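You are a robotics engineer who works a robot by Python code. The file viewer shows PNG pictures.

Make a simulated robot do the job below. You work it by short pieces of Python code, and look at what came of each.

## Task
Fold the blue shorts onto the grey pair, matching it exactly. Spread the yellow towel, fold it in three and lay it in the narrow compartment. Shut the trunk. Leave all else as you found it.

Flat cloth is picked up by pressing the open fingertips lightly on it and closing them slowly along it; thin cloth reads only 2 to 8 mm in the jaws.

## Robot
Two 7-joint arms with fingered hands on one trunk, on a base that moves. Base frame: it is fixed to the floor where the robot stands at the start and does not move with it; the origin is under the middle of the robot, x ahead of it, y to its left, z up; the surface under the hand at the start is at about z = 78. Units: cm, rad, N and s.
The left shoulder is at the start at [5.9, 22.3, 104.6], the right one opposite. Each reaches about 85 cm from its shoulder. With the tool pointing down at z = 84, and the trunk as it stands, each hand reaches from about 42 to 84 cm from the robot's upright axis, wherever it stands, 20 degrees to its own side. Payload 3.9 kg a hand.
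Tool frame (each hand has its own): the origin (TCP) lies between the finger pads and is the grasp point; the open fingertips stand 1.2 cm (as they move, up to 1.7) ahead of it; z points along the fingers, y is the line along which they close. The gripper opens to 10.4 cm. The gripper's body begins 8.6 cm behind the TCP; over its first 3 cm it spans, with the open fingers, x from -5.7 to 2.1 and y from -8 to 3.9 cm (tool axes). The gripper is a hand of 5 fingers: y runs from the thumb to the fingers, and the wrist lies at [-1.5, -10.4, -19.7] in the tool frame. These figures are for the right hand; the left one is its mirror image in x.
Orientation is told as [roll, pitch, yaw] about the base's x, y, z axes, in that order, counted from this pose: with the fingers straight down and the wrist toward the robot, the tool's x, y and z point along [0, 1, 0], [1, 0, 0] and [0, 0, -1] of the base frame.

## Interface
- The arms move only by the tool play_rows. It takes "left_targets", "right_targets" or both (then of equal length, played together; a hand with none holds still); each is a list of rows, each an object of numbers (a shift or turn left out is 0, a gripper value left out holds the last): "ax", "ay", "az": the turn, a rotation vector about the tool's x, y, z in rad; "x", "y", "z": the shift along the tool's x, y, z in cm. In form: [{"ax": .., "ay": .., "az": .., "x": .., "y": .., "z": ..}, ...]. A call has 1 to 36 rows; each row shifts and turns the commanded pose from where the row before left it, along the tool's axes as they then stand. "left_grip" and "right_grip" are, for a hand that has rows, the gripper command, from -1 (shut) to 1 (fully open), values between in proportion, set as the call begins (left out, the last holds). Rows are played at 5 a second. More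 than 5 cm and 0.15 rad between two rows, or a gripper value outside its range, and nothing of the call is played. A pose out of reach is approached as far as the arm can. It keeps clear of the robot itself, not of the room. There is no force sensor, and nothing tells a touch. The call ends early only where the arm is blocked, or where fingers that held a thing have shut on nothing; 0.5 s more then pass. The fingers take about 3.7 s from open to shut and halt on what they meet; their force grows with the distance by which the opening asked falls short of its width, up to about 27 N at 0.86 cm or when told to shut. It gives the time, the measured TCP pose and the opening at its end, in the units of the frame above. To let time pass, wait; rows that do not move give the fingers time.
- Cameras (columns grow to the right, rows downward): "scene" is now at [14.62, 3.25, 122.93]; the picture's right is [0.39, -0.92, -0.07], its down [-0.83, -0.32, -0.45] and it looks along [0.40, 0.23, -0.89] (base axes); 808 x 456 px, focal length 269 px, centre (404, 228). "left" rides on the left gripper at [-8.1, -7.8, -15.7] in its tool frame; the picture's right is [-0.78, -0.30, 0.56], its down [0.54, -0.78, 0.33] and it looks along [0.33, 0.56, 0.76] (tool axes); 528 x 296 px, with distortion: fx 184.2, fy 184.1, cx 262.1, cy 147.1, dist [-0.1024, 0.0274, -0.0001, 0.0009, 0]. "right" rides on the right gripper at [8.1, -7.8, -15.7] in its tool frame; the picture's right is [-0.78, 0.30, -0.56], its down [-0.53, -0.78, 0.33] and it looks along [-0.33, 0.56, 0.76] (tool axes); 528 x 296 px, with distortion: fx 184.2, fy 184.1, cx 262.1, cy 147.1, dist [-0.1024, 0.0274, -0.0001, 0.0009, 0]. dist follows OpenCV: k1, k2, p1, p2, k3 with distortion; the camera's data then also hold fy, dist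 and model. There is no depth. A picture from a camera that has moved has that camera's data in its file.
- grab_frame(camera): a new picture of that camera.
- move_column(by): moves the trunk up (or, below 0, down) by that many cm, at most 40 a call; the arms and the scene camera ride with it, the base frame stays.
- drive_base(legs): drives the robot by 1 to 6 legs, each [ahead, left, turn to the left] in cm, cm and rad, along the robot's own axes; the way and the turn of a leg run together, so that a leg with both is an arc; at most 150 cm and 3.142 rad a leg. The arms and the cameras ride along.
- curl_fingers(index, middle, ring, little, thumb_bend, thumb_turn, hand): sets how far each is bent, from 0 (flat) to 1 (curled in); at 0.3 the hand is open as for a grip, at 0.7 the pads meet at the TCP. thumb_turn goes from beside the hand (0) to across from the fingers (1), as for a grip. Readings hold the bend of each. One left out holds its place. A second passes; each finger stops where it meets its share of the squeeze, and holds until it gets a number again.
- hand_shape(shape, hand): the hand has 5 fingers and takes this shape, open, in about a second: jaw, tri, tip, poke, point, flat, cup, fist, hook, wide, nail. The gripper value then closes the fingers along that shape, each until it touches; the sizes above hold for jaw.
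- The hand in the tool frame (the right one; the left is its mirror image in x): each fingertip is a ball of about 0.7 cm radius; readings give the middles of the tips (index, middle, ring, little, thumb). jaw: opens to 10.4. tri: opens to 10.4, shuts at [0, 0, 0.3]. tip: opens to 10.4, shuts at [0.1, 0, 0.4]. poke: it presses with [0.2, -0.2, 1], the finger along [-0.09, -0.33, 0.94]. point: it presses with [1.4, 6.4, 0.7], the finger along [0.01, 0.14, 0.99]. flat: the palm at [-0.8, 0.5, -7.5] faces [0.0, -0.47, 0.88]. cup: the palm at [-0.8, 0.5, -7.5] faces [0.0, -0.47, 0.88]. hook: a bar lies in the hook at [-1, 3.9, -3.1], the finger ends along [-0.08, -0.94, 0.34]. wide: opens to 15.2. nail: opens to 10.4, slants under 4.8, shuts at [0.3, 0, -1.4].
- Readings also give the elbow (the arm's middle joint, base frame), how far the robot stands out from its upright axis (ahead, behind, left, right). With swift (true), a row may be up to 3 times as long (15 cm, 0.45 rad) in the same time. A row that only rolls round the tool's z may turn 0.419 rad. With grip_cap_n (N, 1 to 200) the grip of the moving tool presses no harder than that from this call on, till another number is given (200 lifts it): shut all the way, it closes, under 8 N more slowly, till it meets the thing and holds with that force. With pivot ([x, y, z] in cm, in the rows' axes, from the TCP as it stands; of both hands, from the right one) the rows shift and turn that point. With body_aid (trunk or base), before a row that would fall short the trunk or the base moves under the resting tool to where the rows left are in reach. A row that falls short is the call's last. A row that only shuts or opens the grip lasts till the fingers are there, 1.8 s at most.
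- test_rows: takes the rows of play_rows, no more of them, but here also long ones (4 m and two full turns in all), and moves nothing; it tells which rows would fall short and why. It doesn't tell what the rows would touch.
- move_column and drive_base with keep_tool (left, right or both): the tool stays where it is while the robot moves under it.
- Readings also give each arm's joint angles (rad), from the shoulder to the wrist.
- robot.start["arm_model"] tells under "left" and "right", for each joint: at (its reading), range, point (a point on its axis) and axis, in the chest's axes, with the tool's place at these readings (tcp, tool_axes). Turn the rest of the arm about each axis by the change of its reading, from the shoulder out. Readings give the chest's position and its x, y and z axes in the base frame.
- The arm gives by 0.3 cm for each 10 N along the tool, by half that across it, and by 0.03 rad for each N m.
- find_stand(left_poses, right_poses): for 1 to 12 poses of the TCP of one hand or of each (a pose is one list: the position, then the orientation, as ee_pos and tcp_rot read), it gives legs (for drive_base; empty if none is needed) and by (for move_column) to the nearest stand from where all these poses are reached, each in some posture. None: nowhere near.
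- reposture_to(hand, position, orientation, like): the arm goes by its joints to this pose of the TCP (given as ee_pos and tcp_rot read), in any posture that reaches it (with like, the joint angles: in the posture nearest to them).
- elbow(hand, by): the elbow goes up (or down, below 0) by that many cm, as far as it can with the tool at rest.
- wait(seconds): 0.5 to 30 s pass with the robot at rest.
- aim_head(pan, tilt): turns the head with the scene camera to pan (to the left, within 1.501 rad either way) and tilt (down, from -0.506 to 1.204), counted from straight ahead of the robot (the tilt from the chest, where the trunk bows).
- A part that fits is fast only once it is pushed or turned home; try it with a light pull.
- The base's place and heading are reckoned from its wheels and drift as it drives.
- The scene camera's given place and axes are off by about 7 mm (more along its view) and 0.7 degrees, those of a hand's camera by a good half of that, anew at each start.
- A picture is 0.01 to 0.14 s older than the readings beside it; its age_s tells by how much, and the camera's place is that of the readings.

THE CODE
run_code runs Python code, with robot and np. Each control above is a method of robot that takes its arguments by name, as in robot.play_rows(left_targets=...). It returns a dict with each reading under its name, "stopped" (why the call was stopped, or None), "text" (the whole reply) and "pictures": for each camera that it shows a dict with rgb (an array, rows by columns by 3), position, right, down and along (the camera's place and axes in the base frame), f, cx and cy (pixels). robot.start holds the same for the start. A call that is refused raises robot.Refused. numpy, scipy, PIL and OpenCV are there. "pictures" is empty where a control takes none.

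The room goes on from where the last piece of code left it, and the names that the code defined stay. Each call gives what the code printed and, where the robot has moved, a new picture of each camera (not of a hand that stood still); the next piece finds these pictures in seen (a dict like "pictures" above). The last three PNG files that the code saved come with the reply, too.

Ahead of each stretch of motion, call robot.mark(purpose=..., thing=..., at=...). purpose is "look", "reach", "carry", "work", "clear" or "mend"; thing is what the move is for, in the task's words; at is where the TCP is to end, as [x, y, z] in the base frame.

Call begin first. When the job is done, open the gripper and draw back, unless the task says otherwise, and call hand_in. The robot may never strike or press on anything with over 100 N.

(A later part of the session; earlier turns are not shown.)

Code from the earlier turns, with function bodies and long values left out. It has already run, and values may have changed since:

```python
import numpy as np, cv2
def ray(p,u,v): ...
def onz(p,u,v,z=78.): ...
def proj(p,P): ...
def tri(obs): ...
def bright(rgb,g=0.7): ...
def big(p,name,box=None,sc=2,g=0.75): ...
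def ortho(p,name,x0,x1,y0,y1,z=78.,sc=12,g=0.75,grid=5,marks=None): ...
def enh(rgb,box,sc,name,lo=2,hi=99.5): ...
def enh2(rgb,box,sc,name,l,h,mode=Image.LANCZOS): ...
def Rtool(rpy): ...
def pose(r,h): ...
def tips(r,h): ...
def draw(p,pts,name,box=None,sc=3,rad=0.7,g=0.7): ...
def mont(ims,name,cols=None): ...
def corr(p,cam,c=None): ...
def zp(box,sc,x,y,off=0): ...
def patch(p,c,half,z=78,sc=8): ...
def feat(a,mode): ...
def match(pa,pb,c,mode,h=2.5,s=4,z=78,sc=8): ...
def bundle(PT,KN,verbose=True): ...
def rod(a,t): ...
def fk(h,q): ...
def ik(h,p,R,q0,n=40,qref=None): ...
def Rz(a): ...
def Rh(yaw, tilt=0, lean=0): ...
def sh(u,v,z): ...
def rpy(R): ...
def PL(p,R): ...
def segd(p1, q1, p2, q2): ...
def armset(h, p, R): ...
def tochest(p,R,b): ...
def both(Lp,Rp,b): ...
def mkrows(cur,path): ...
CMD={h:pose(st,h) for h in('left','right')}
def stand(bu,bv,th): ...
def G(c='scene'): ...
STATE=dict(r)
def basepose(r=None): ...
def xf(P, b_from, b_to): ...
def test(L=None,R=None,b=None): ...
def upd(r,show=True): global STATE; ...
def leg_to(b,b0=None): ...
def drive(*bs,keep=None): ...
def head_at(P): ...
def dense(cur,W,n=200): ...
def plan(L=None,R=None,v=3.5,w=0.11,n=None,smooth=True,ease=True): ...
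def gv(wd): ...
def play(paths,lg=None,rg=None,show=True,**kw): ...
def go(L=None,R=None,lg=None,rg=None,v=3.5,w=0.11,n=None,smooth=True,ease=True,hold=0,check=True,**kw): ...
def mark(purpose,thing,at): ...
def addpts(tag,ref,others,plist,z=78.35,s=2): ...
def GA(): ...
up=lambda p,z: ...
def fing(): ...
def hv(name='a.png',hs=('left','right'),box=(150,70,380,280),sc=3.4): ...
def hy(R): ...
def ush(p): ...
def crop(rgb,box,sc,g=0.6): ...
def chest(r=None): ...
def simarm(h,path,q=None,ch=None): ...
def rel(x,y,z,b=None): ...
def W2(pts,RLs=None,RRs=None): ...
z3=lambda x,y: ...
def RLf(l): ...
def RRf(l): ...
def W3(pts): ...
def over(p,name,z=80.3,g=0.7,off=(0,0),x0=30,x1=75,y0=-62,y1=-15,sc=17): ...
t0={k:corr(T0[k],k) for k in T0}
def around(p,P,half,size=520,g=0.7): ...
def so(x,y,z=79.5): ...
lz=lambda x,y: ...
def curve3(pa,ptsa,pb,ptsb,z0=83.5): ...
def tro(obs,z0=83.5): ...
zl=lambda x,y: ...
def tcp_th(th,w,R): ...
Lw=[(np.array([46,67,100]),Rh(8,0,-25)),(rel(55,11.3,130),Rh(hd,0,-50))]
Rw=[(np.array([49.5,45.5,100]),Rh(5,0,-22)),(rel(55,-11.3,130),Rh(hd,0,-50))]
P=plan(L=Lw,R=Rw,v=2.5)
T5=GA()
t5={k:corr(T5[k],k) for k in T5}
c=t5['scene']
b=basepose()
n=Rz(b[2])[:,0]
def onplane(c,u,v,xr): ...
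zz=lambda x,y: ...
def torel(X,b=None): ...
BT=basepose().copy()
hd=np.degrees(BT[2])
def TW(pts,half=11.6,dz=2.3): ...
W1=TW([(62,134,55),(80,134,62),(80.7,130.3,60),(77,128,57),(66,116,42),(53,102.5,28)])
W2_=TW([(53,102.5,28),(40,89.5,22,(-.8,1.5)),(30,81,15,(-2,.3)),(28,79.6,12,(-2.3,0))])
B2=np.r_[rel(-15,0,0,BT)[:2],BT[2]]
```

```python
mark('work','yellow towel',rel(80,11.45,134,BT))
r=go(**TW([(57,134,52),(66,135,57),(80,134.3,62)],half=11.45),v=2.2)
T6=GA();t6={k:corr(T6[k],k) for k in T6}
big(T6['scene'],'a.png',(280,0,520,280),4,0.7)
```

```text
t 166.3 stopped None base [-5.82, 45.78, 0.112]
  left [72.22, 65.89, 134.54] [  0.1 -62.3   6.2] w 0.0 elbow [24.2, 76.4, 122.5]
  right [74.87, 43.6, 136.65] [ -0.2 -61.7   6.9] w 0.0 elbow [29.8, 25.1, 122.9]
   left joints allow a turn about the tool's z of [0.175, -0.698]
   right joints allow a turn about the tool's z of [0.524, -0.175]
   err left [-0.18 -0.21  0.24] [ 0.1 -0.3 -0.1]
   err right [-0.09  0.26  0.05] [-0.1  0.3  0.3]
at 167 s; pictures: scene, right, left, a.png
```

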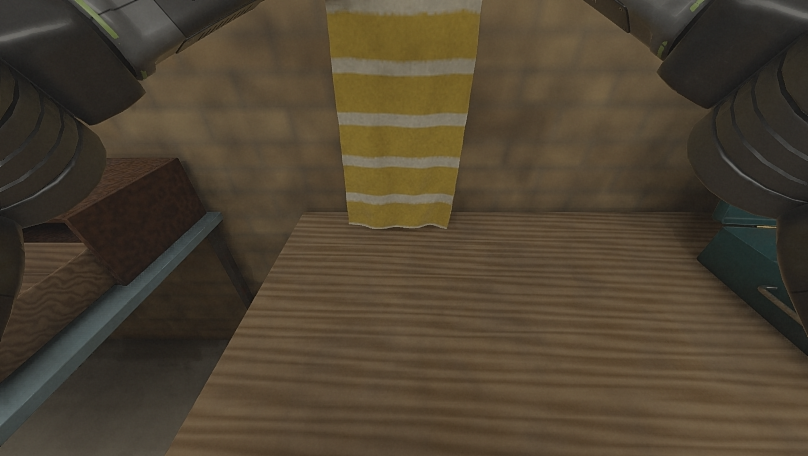

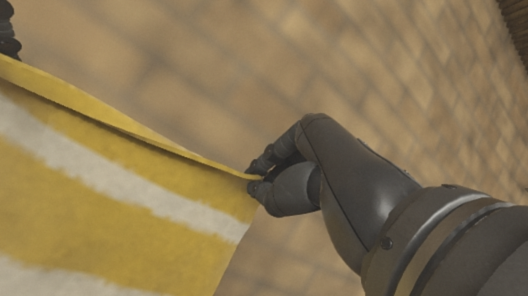

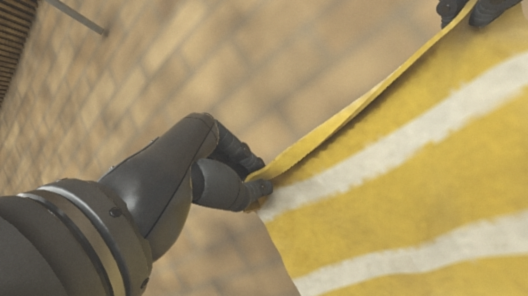

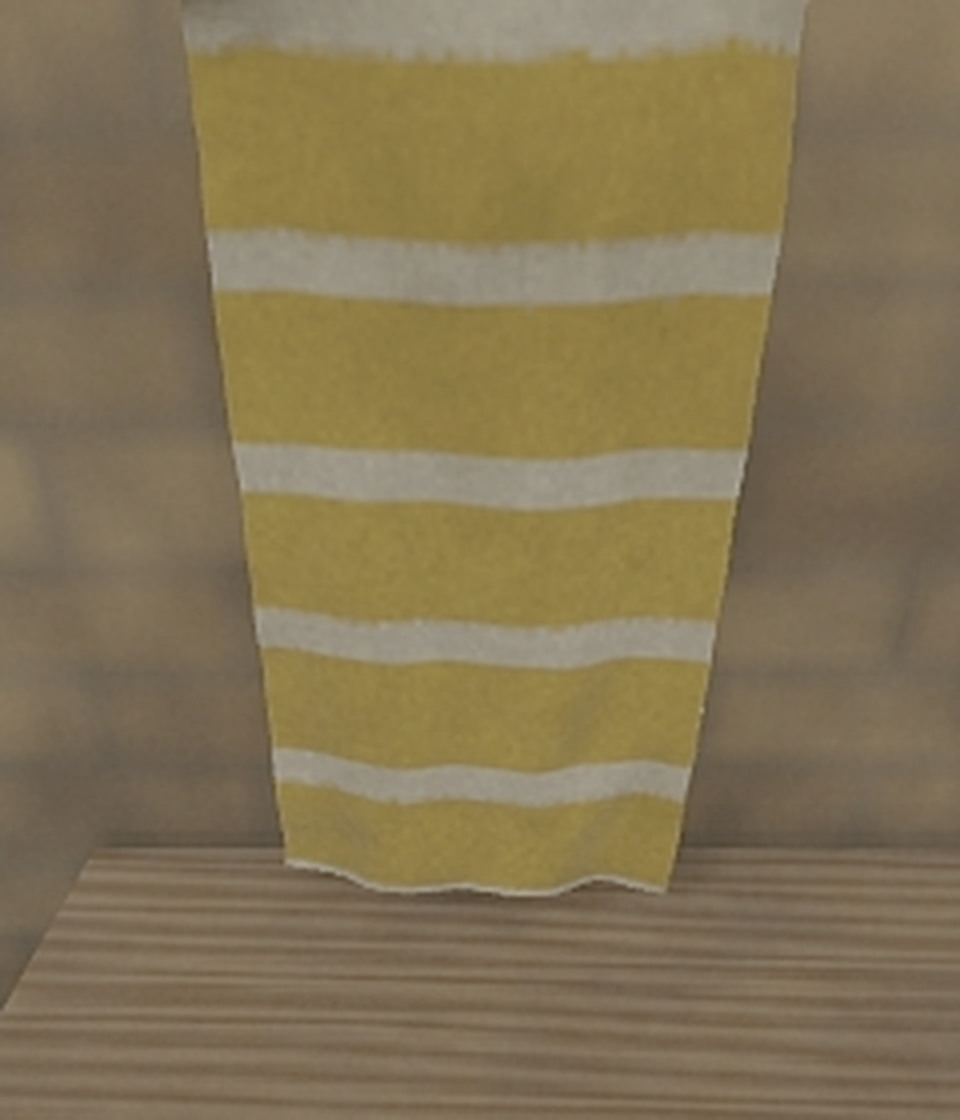

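```python
c=t6['scene'];b=basepose()
zz=lambda x,y:(280+x/4-.5,y/4-.5)
for p in[(188,52),(211,262),(237,466),(257,626),(276,765),(286,863),(470,889),(667,891),(690,783),(776,262)]: print(p,onplane(c,*zz(*p),80.5))
```

```text
(188, 52) [ 80.5   14.41 129.61]
(211, 262) [ 80.5   14.71 121.39]
(237, 466) [ 80.5   14.86 111.67]
(257, 626) [ 80.5   15.02 102.46]
(276, 765) [80.5  15.09 92.97]
(286, 863) [80.5  15.38 85.24]
(470, 889) [80.5   2.54 82.92]
(667, 891) [ 80.5  -11.52  82.65]
(690, 783) [ 80.5  -12.28  91.43]
(776, 262) [ 80.5  -13.63 121.22]
at 167 s; pictures: none, as the robot has not moved
```

```python
mark('work','yellow towel',rel(28,11.45,79.6,BT))
r=go(**TW([(80.7,131,61),(80.3,128.8,60),(76.5,126.6,57),(66,115.3,42),(53,101.7,28)],half=11.45),v=1.7)
r=upd(robot.aim_head(pan=0,tilt=0.8),False)
T7=GA();t7={k:corr(T7[k],k) for k in T7}
big(T7['scene'],'a.png',(220,60,590,360),3,0.7)
```

```text
t 173.7 stopped None base [-5.82, 45.78, 0.112]
  left [45.51, 63.03, 101.87] [ -0.3 -28.2   6.1] w 0.0 elbow [17.7, 91.4, 117.4]
  right [48.01, 40.54, 104.08] [  0.2 -28.    6.3] w 0.0 elbow [26.3, 6.9, 119.0]
   left joints allow a turn about the tool's z of [4.189, -1.571]
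   right joints allow a turn about the tool's z of [5.061, -0.873]
   err left [-0.06 -0.05  0.17] [-0.2 -0.2 -0.5]
   err right [-0.12  0.21  0.08] [ 0.2 -0.  -0. ]
at 175 s; pictures: scene, right, left, a.png
```

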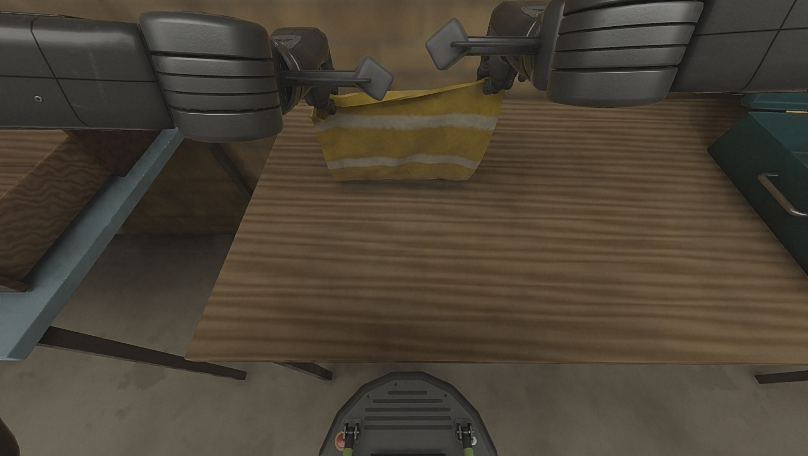

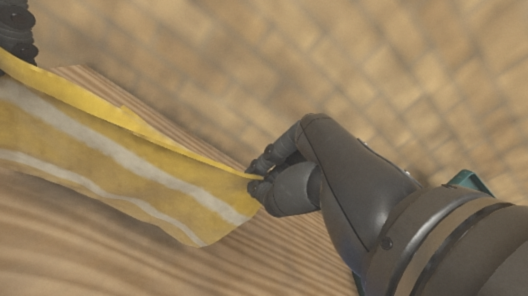

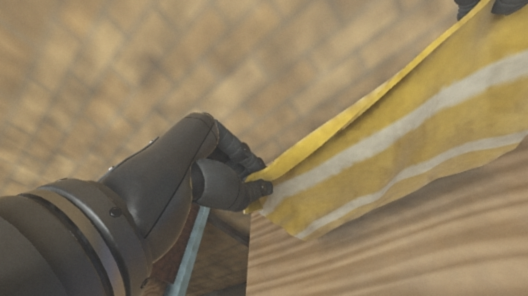

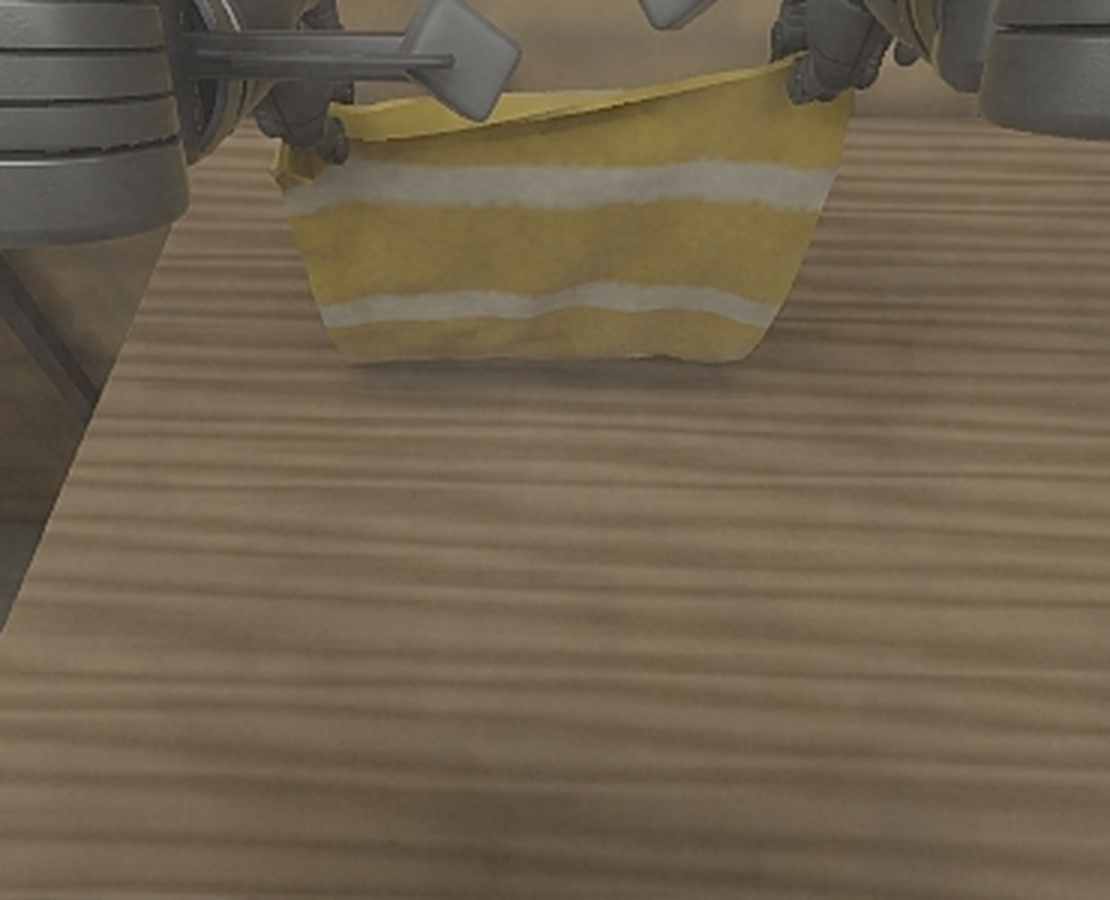

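```python
r=drive(B2,keep='both')
r=go(**TW([(40,89.3,22,(-.8,1.5)),(32,83.5,17,(-1.8,.5)),(28.5,81.3,15,(-2.1,0))],half=11.45),v=1.7)
T8=GA();t8={k:corr(T8[k],k) for k in T8}
def relcam(p,b):
    q=dict(p);R=Rz(-b[2]);q['position']=torel(p['position'],b)
    for k in('right','down','along'): q[k]=R@p[k]
    return q
ortho(relcam(t8['scene'],BT),'a.png',15,90,-25,25,78.4,13)
hv('b.png',box=(0,0,528,296),sc=1.5)
```

```text
t 178.8 stopped None base [-20.6, 44.16, 0.105]
  left [45.96, 62.94, 101.8] [ -0.2 -28.    6.1] w 0.0 elbow [7.7, 85.8, 116.0]
  right [48.47, 40.52, 103.99] [  0.2 -27.8   6.3] w 0.0 elbow [15.6, 10.2, 117.0]
NOT PLAYED right hand would fall short: row 23 (row 23: joint 4 at its end (1 is at the shoulder); short by 0.5 cm and 0.0 rad; the last pose is in reach with the trunk moved by 5.0 cm; with body_aid the robot looks for a place from which the rows are in reach)
Traceback (most recent call last):
  File "code81", line 3, in <module>
    r=go(**TW([(40,89.3,22,(-.8,1.5)),(32,83.5,17,(-1.8,.5)),(28.5,81.3,15,(-2.1,0))],half=11.45),v=1.7)
  File "code19", line 50, in go
    if 'every row is in reach' not in t: print('NOT PLAYED',t); raise RuntimeError('reach')
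                                                                ^^^^^^^^^^^^^^^^^^^^^^^^^^^
RuntimeError: reach
at 179 s; pictures: scene, right, left
```

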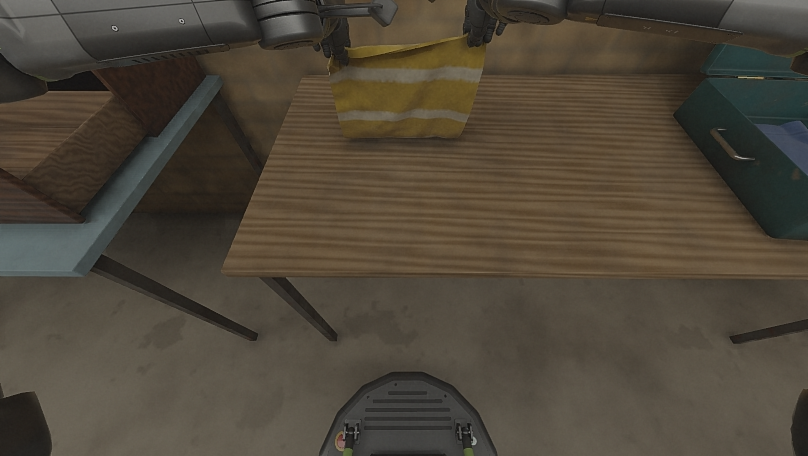

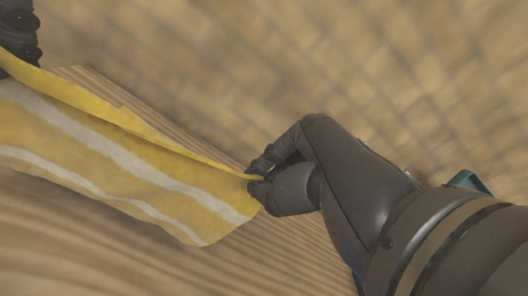

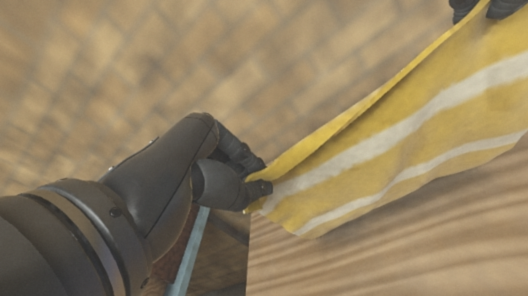

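```python
BT2=BT.copy(); BT=np.r_[rel(0.45,0,0,BT)[:2],BT[2]]
r=go(**TW([(40,89.3,20,(-.8,1.5)),(32,83.5,13,(-1.8,.5)),(28.5,81.3,7,(-2.1,0))],half=11.45),v=1.7)
T8=GA();t8={k:corr(T8[k],k) for k in T8}
def relcam(p,b):
    q=dict(p);R=Rz(-b[2]);q['position']=torel(p['position'],b)
    for k in('right','down','along'): q[k]=R@p[k]
    return q
ortho(relcam(t8['scene'],BT),'a.png',15,90,-25,25,78.4,13)
hv('b.png',box=(0,0,528,296),sc=1.5)
```

```text
t 184.9 stopped None base [-20.59, 44.16, 0.105]
  left [21.65, 60.25, 81.33] [-0.1 -7.1  6.5] w 0.0 elbow [7.0, 89.2, 108.8]
  right [22.17, 37.54, 81.39] [ 0.  -7.4  6.6] w 0.0 elbow [16.0, 6.4, 108.7]
   left joints allow a turn about the tool's z of [1.047, -1.222]
   right joints allow a turn about the tool's z of [4.887, -1.222]
   err left [-0.02 -0.14  0.03] [-0.1 -0.1  0.1]
   err right [0.03 0.14 0.09] [ 0.  -0.4  0.2]
at 185 s; pictures: scene, right, left, a.png, b.png
```

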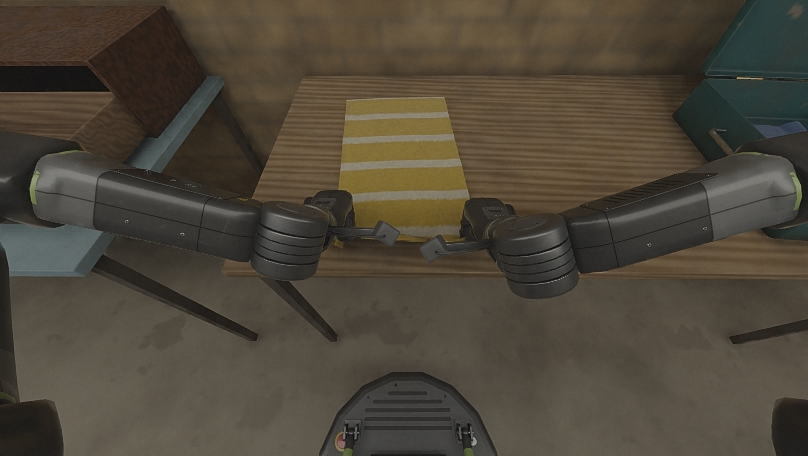

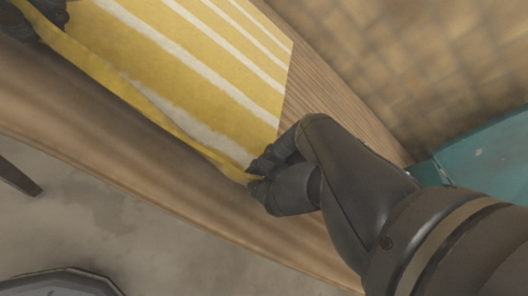

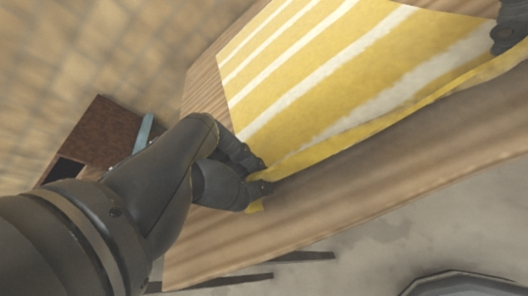

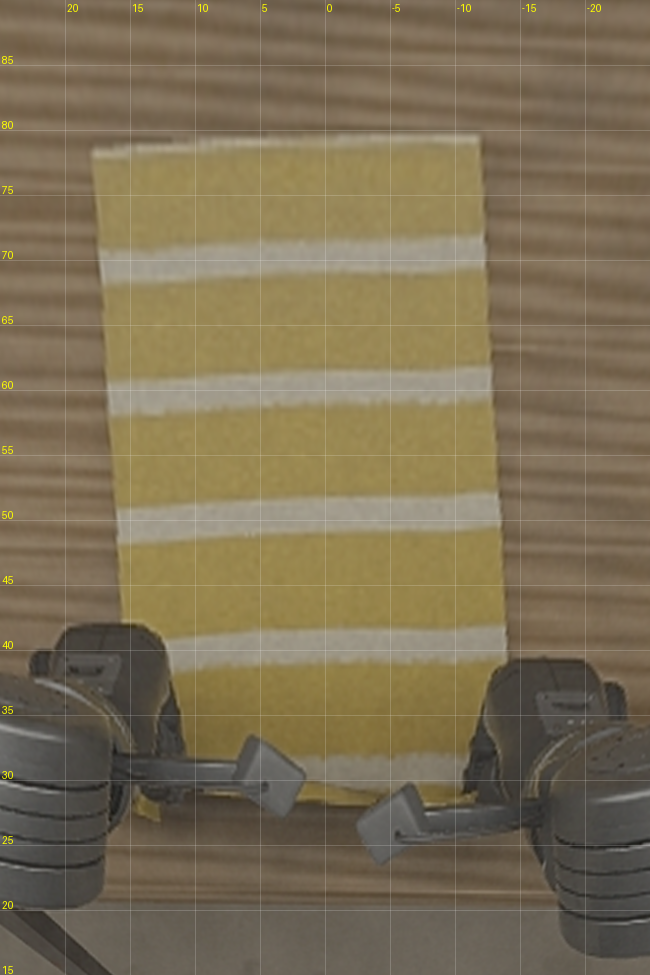

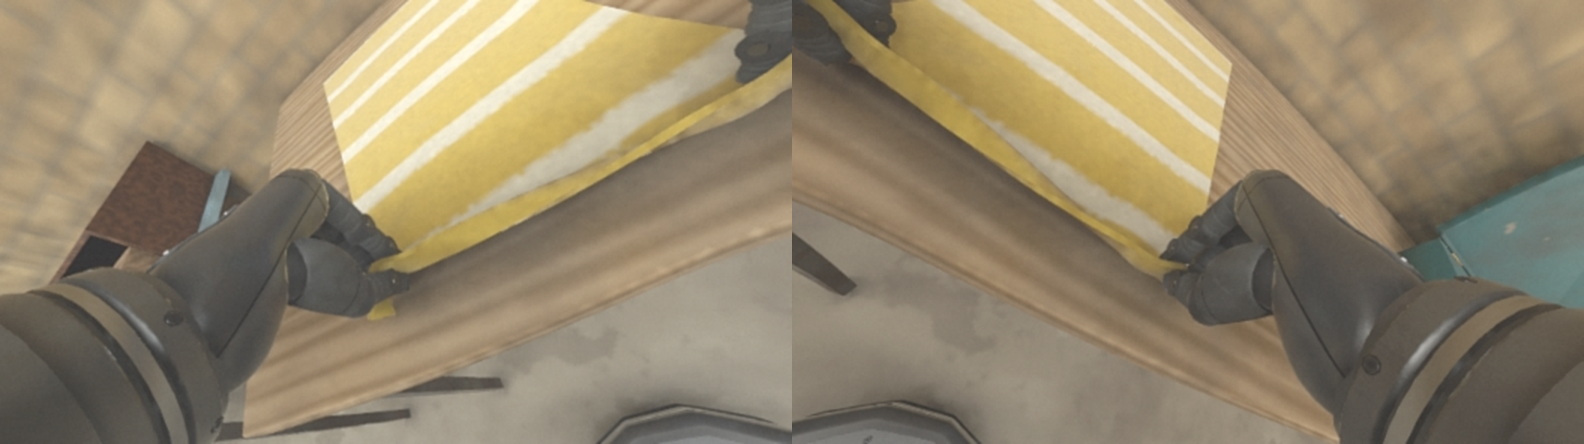

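```python
r=go(**TW([(27.6,79.9,5,(-1.7,0))],half=11.45),v=0.8,show=False)
mark('clear','yellow towel',rel(25.5,12.5,88,BT))
r=go(**TW([(25.6,79.9,-3,(-.8,0))],half=11.45),n=7,lg=3.6,rg=3.6,show=False)
r=go(**TW([(25,82.5,-3,(0,0)),(25.5,88,0,(0.5,0))],half=12),v=1.8)
T9=GA();t9={k:corr(T9[k],k) for k in T9}
mont([ortho(relcam(t9['scene'],BT),None,15,90,-25,25,78.4,12),ortho(relcam(t9['left'],BT),None,15,45,-20,20,78.4,22,g=1)],'a.png')
hv('b.png',box=(0,0,528,296),sc=1.5)
```

```text
t 190.3 stopped None base [-20.59, 44.16, 0.105]
  left [18.6, 60.65, 88.0] [-0.3  0.2  6.5] w 3.7 elbow [4.4, 90.6, 113.5]
  right [21.81, 36.81, 88.06] [0.  0.1 6.4] w 3.67 elbow [13.7, 4.4, 113.5]
   left joints allow a turn about the tool's z of [4.363, -1.396]
   right joints allow a turn about the tool's z of [5.061, -1.047]
   err left [-0.03  0.04  0.  ] [-0.3  0.2  0.1]
   err right [ 0.   -0.    0.06] [-0.   0.1  0. ]
at 191 s; pictures: scene, right, left, a.png, b.png
```

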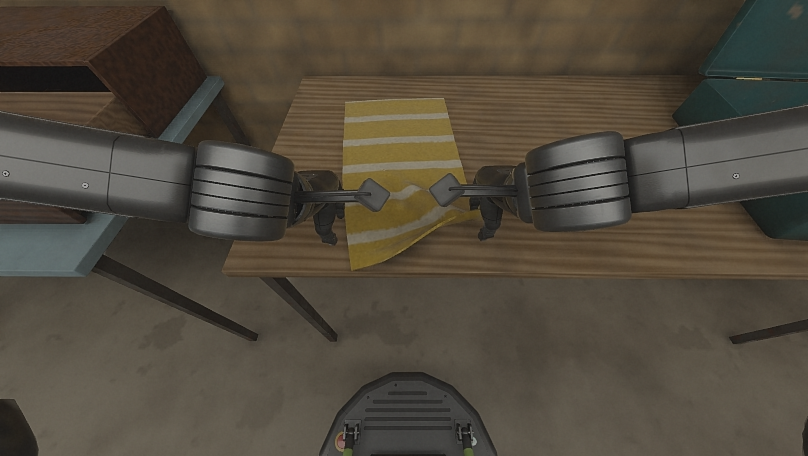

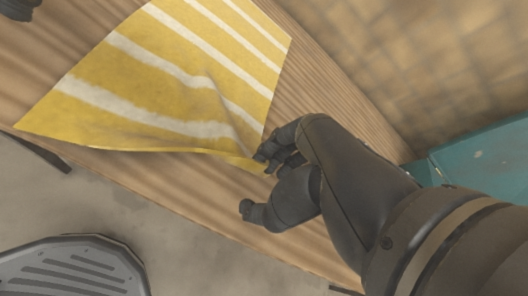

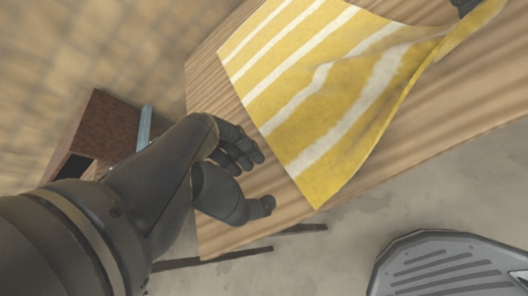

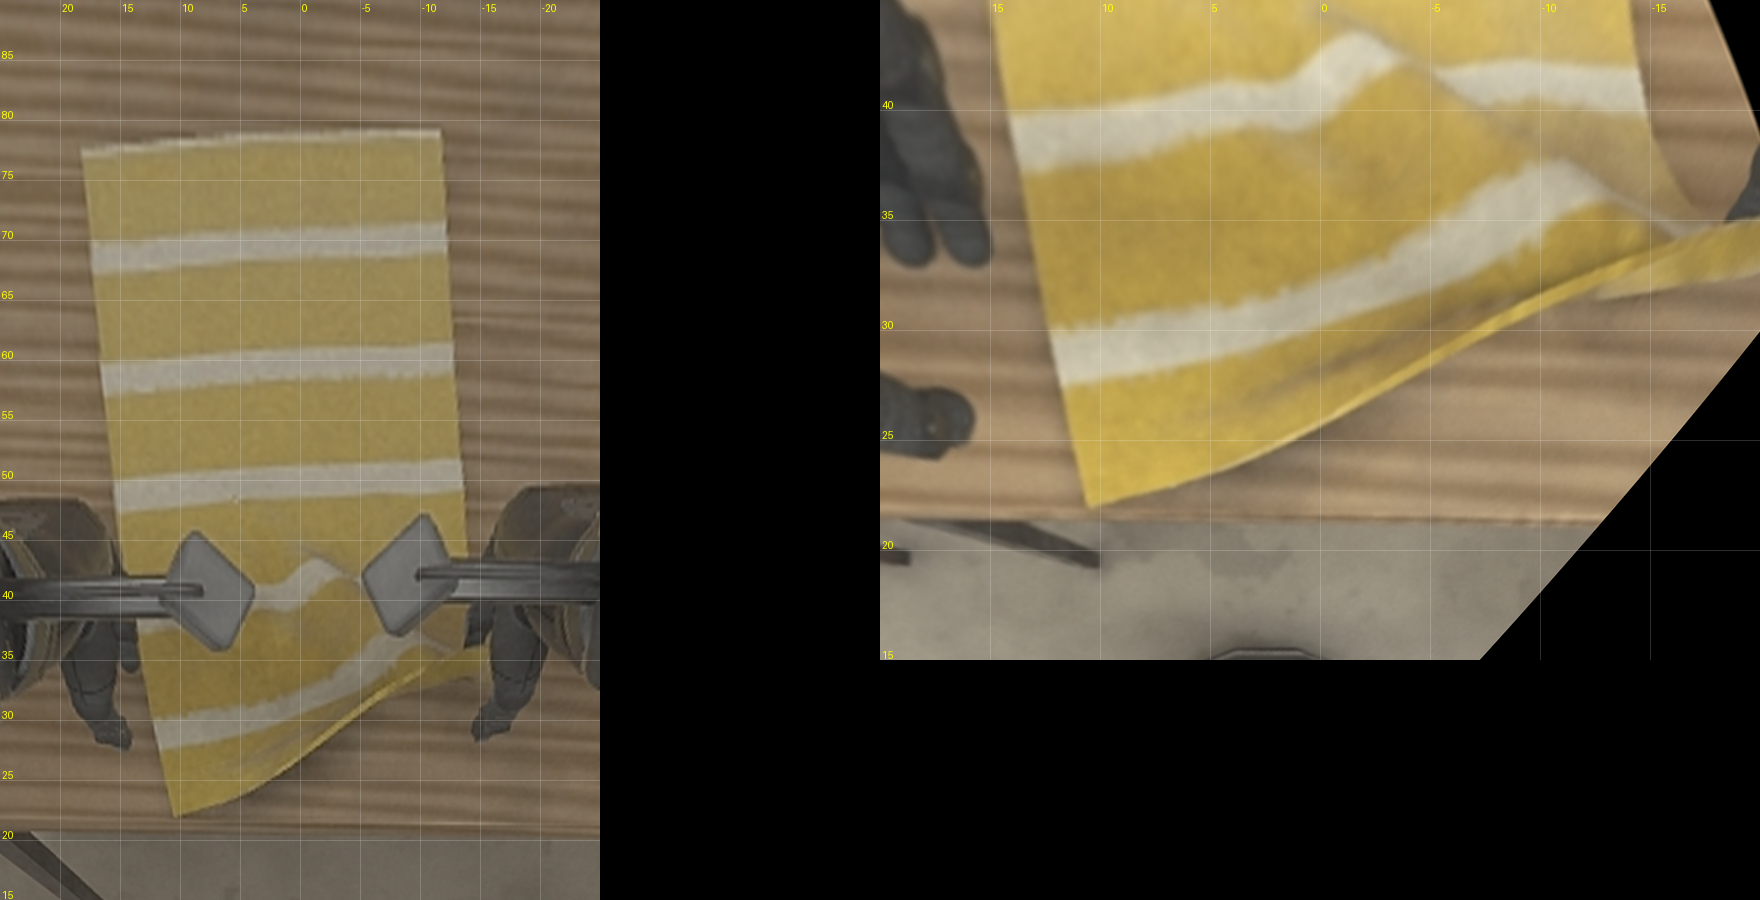

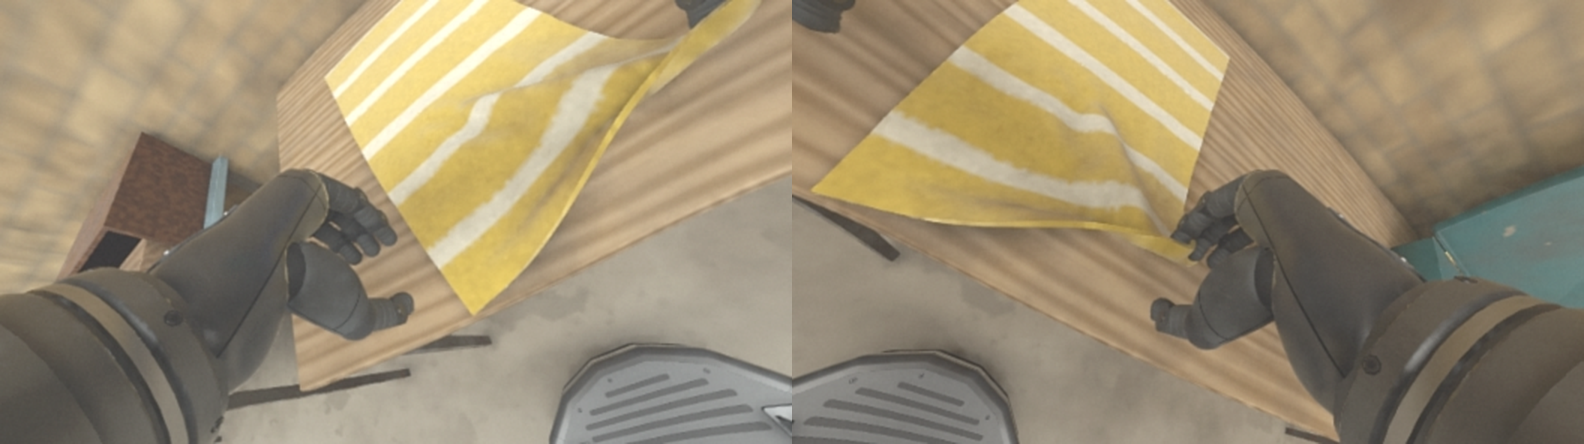

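```python
print(STATE['right_bend'],STATE['right_fingertips'])
mont([draw(t9['right'],tips(STATE,'right'),None,(225,115,325,215),6,g=0.8),draw(t9['left'],tips(STATE,'right'),None,(428,0,528,100),6,g=0.8),draw(t9['scene'],tips(STATE,'right'),None,(450,180,520,250),8.5,g=0.6)],'a.png')
```

```text
[0.57, 0.56, 0.56, 0.56, 0.56, 1.0] [[0.62, 2.41, 0.36], [-1.07, 2.55, 0.39], [-2.78, 2.54, -0.01], [-4.17, 2.75, -1.23], [0.01, -2.57, 0.28]]
at 191 s; pictures: a.png
```

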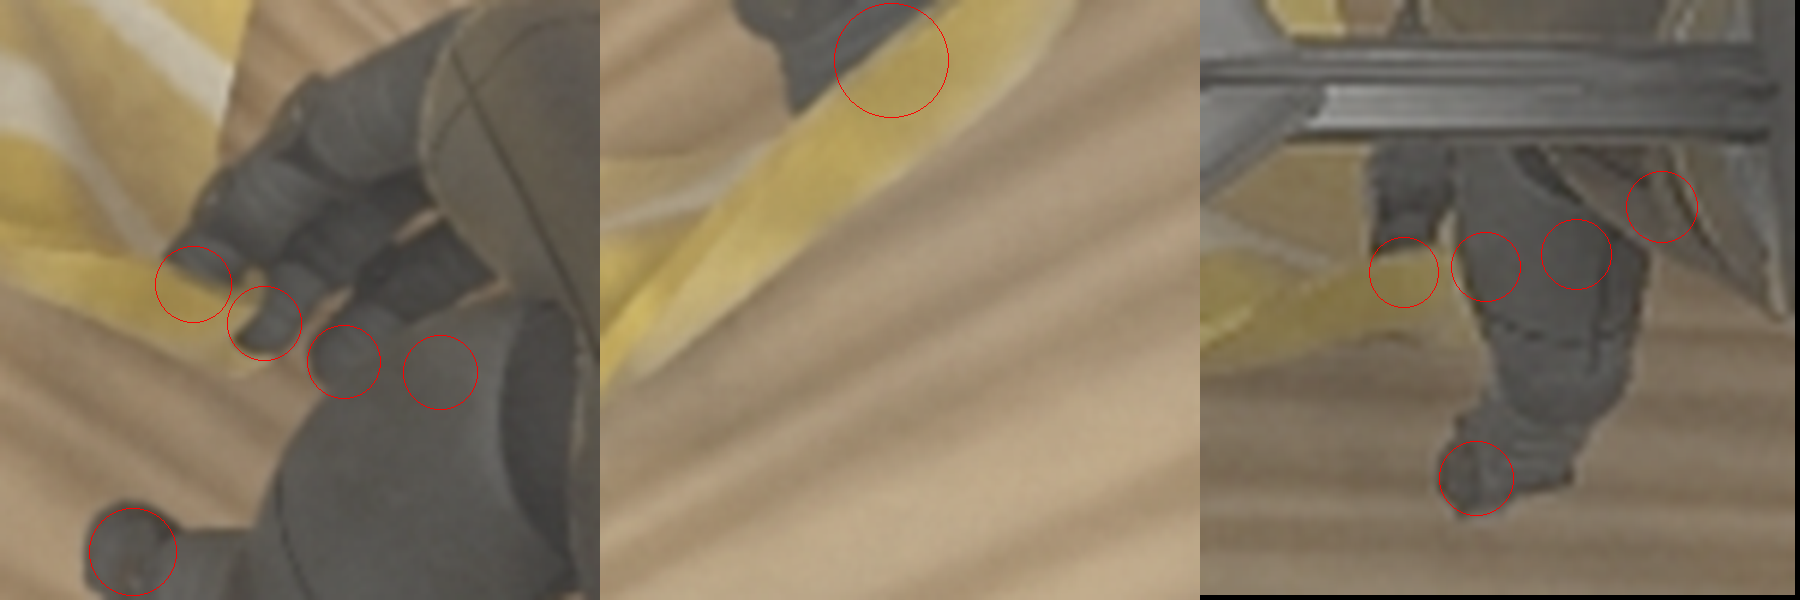

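```python
RR=Rh(hd+3,0,10)
tipw=lambda X,R:np.array(X)-R@np.array([-0.2,2.5,0.37])
mark('mend','yellow towel',tipw(rel(24.0,-13.2,79.5,BT),RR))
r=go(R=[(tipw(rel(25,-13,82,BT),RR),RR),(tipw(rel(23.9,-13.3,79.55,BT),RR),RR)],v=1.3)
r=upd(robot.curl_fingers(index=0.47,middle=0.68,ring=0.66,hand='right'),False)
print(STATE['right_bend'],STATE['right_fingertips'])
r=go(R=[(up(CMD['right'][0],5),RR)],v=1.3)
T9=GA();t9={k:corr(T9[k],k) for k in T9}
mont([ortho(relcam(t9['scene'],BT),None,15,90,-25,25,78.4,12),ortho(relcam(t9['left'],BT),None,15,55,-20,20,78.4,22,g=1)],'a.png')
```

```text
t 192.8 stopped None base [-20.59, 44.16, 0.105]
  left [18.57, 60.62, 88.06] [-0.3  0.2  6.5] w 3.7 elbow [4.4, 90.6, 113.5]
  right [17.47, 35.09, 80.4] [0.  9.9 9.2] w 3.57 elbow [13.9, 3.4, 109.5]
   right joints allow a turn about the tool's z of [5.061, -0.873]
   err right [0.   0.   0.05] [ 0.  -0.1 -0.2]
[0.47, 0.68, 0.66, 0.56, 0.56, 1.0] [[0.58, 3.67, 0.39], [-1.11, 0.97, 0.36], [-2.88, 1.27, 0.05], [-4.17, 2.75, -1.23], [0.01, -2.57, 0.28]]
t 195.5 stopped None base [-20.59, 44.16, 0.105]
  left [18.56, 60.61, 88.02] [-0.3  0.2  6.5] w 3.7 elbow [4.4, 90.6, 113.6]
  right [17.44, 35.07, 85.39] [0.  9.9 9.3] w 4.84 elbow [12.7, 2.8, 112.61]
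   right joints allow a turn about the tool's z of [5.061, -0.873]
   err right [-0.03 -0.02  0.04] [ 0.  -0.1 -0.1]
at 196 s; pictures: scene, right, a.png
```

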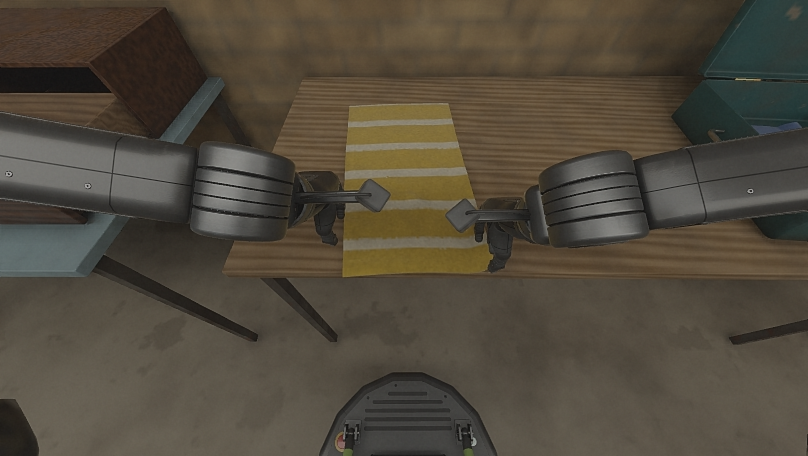

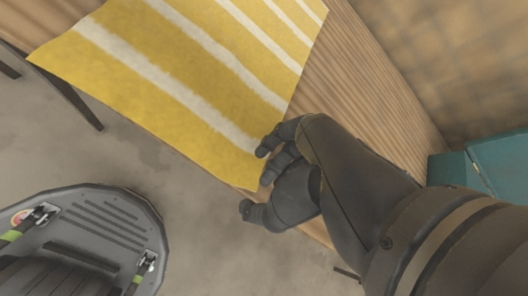

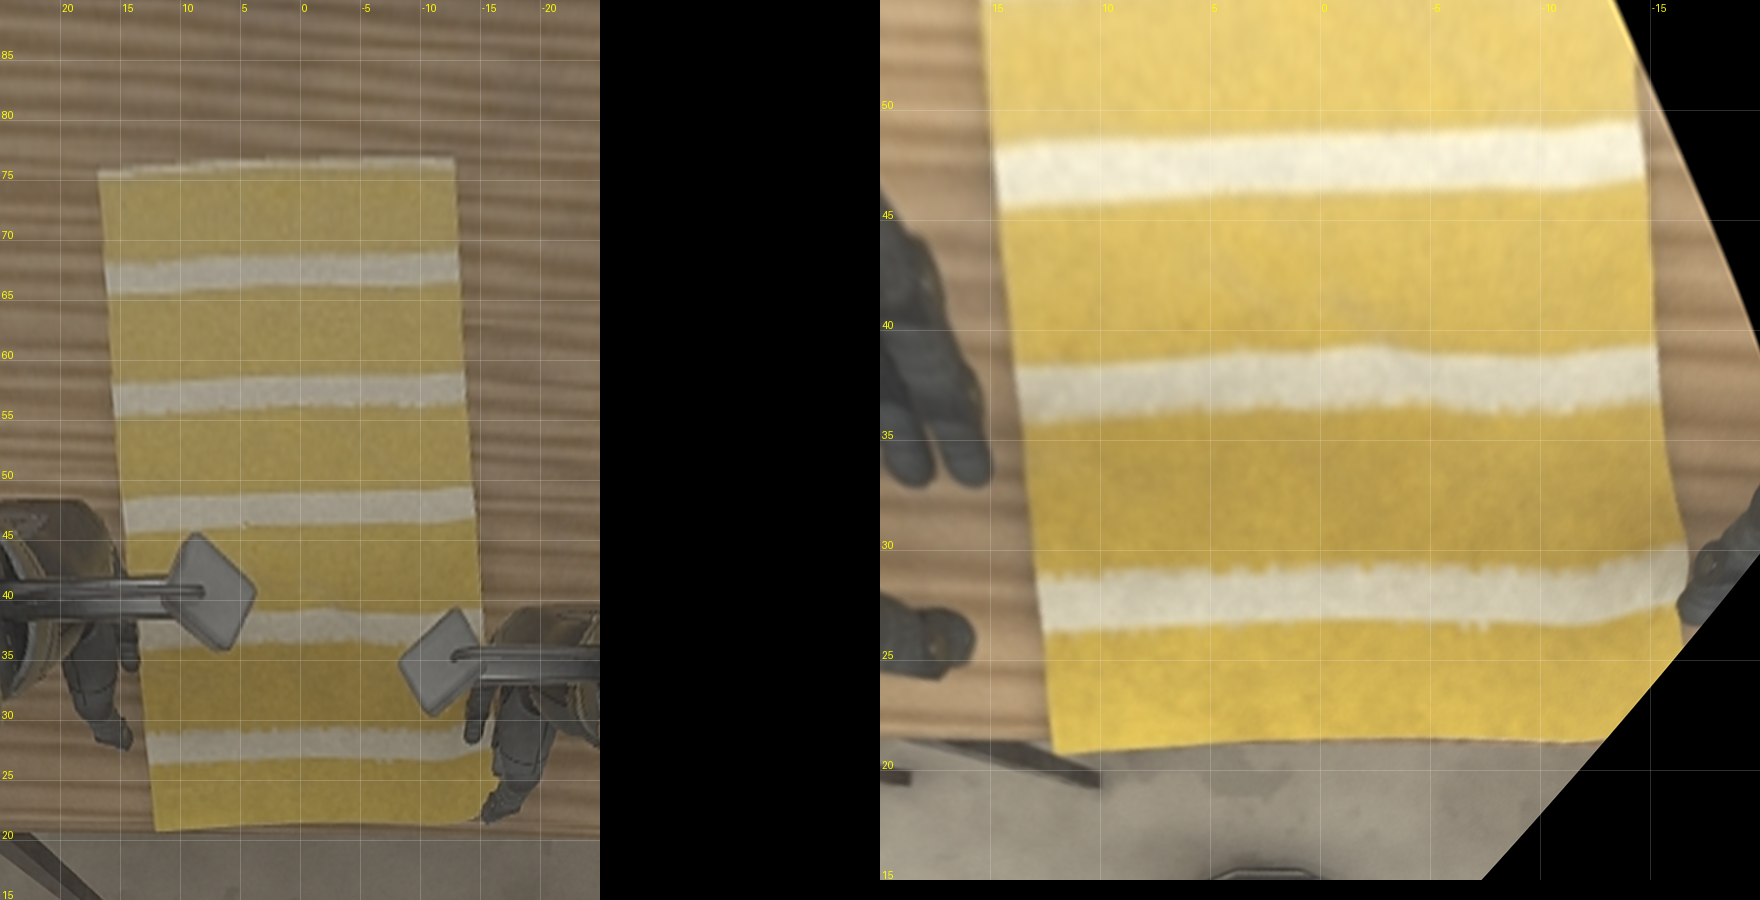

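```python
r=upd(robot.wait(seconds=1.5),False)
T10=GA();t10={k:corr(T10[k],k) for k in T10}
mont([ortho(relcam(t10['right'],BT),None,16,42,-22,4,78.4,30,g=1,grid=2),ortho(relcam(t10['left'],BT),None,16,42,-6,20,78.4,30,g=1,grid=2)],'a.png')
ortho(relcam(t10['scene'],BT),'b.png',45,85,-20,22,78.4,20,grid=2)
```

```text
at 197 s; pictures: scene, a.png, b.png
```

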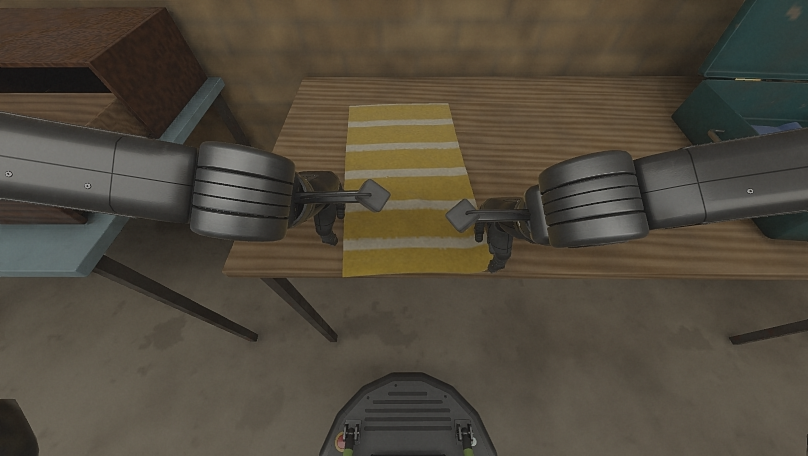

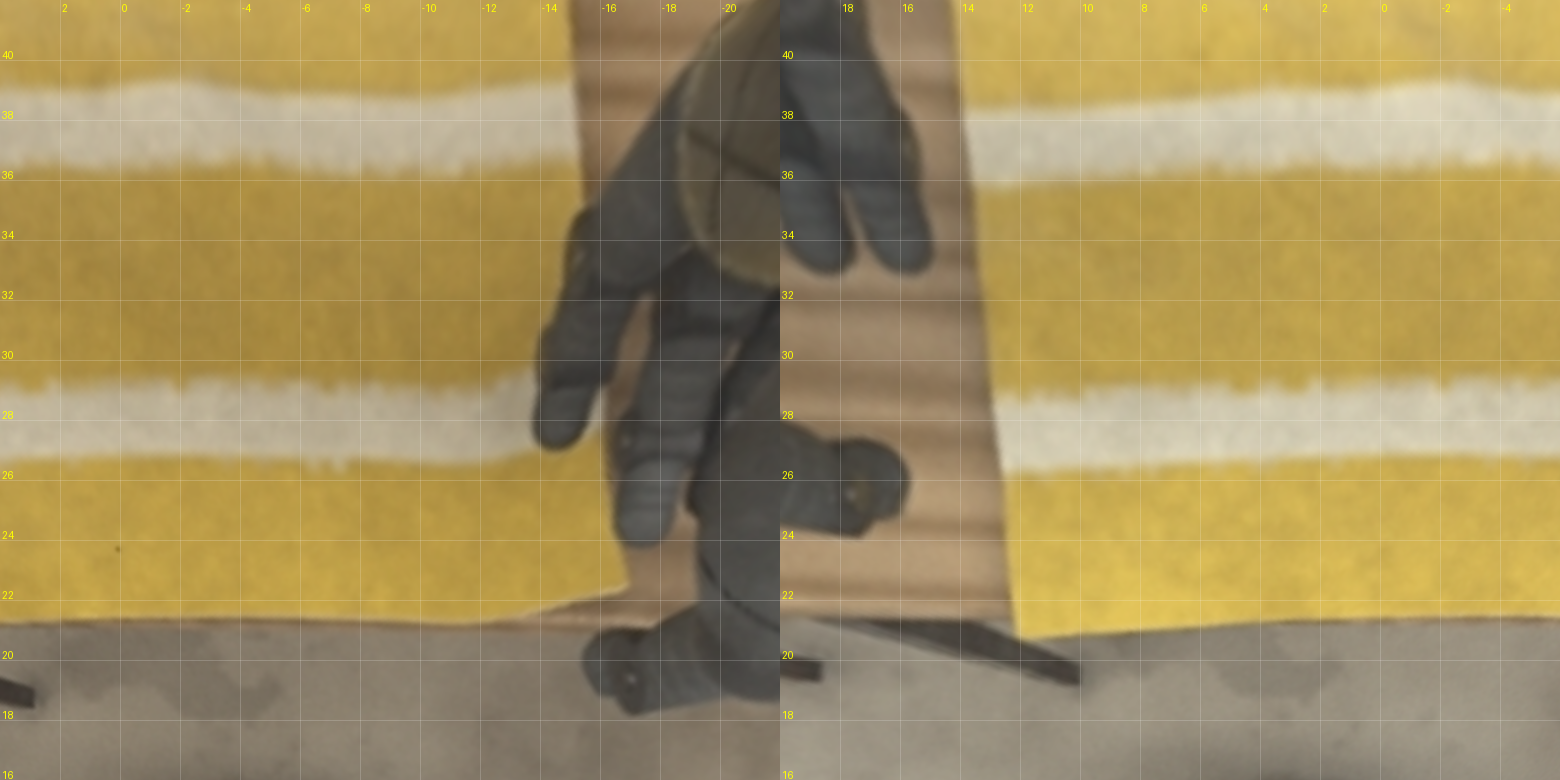

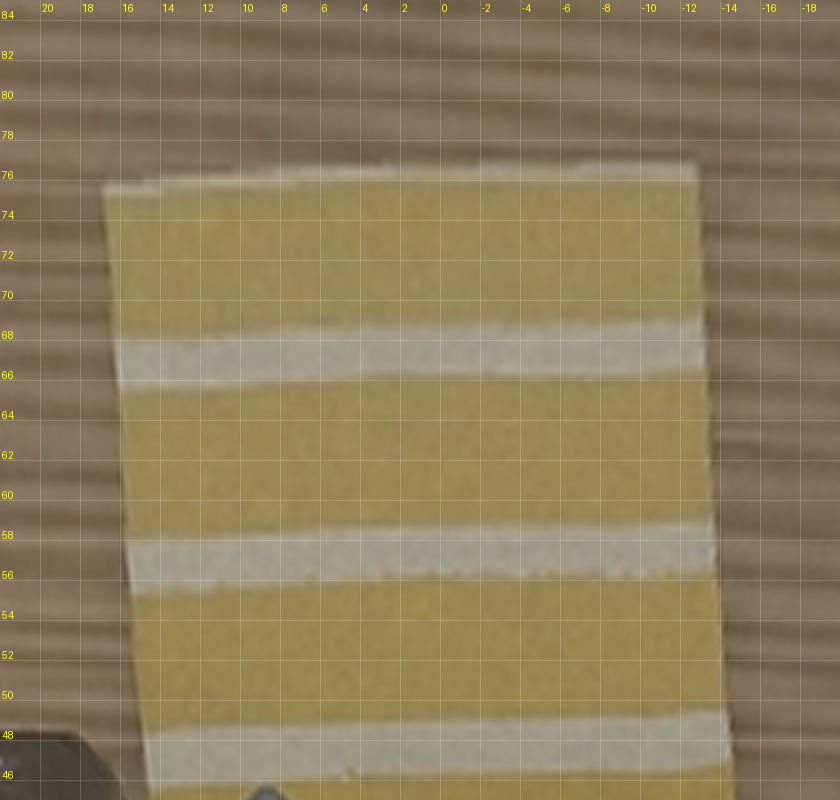

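```python
P0=GA()
big(P0['scene'],'a.png',sc=2)
ortho(relcam(corr(P0['scene'],'scene'),BT),'b.png',10,90,-30,30,z=78.4,sc=12)
mont([crop(P0[h]['rgb'],(0,0,528,296),1.8,0.85) for h in('left','right')],'c.png',1)
```

```text
at 197 s; pictures: a.png, b.png, c.png
```

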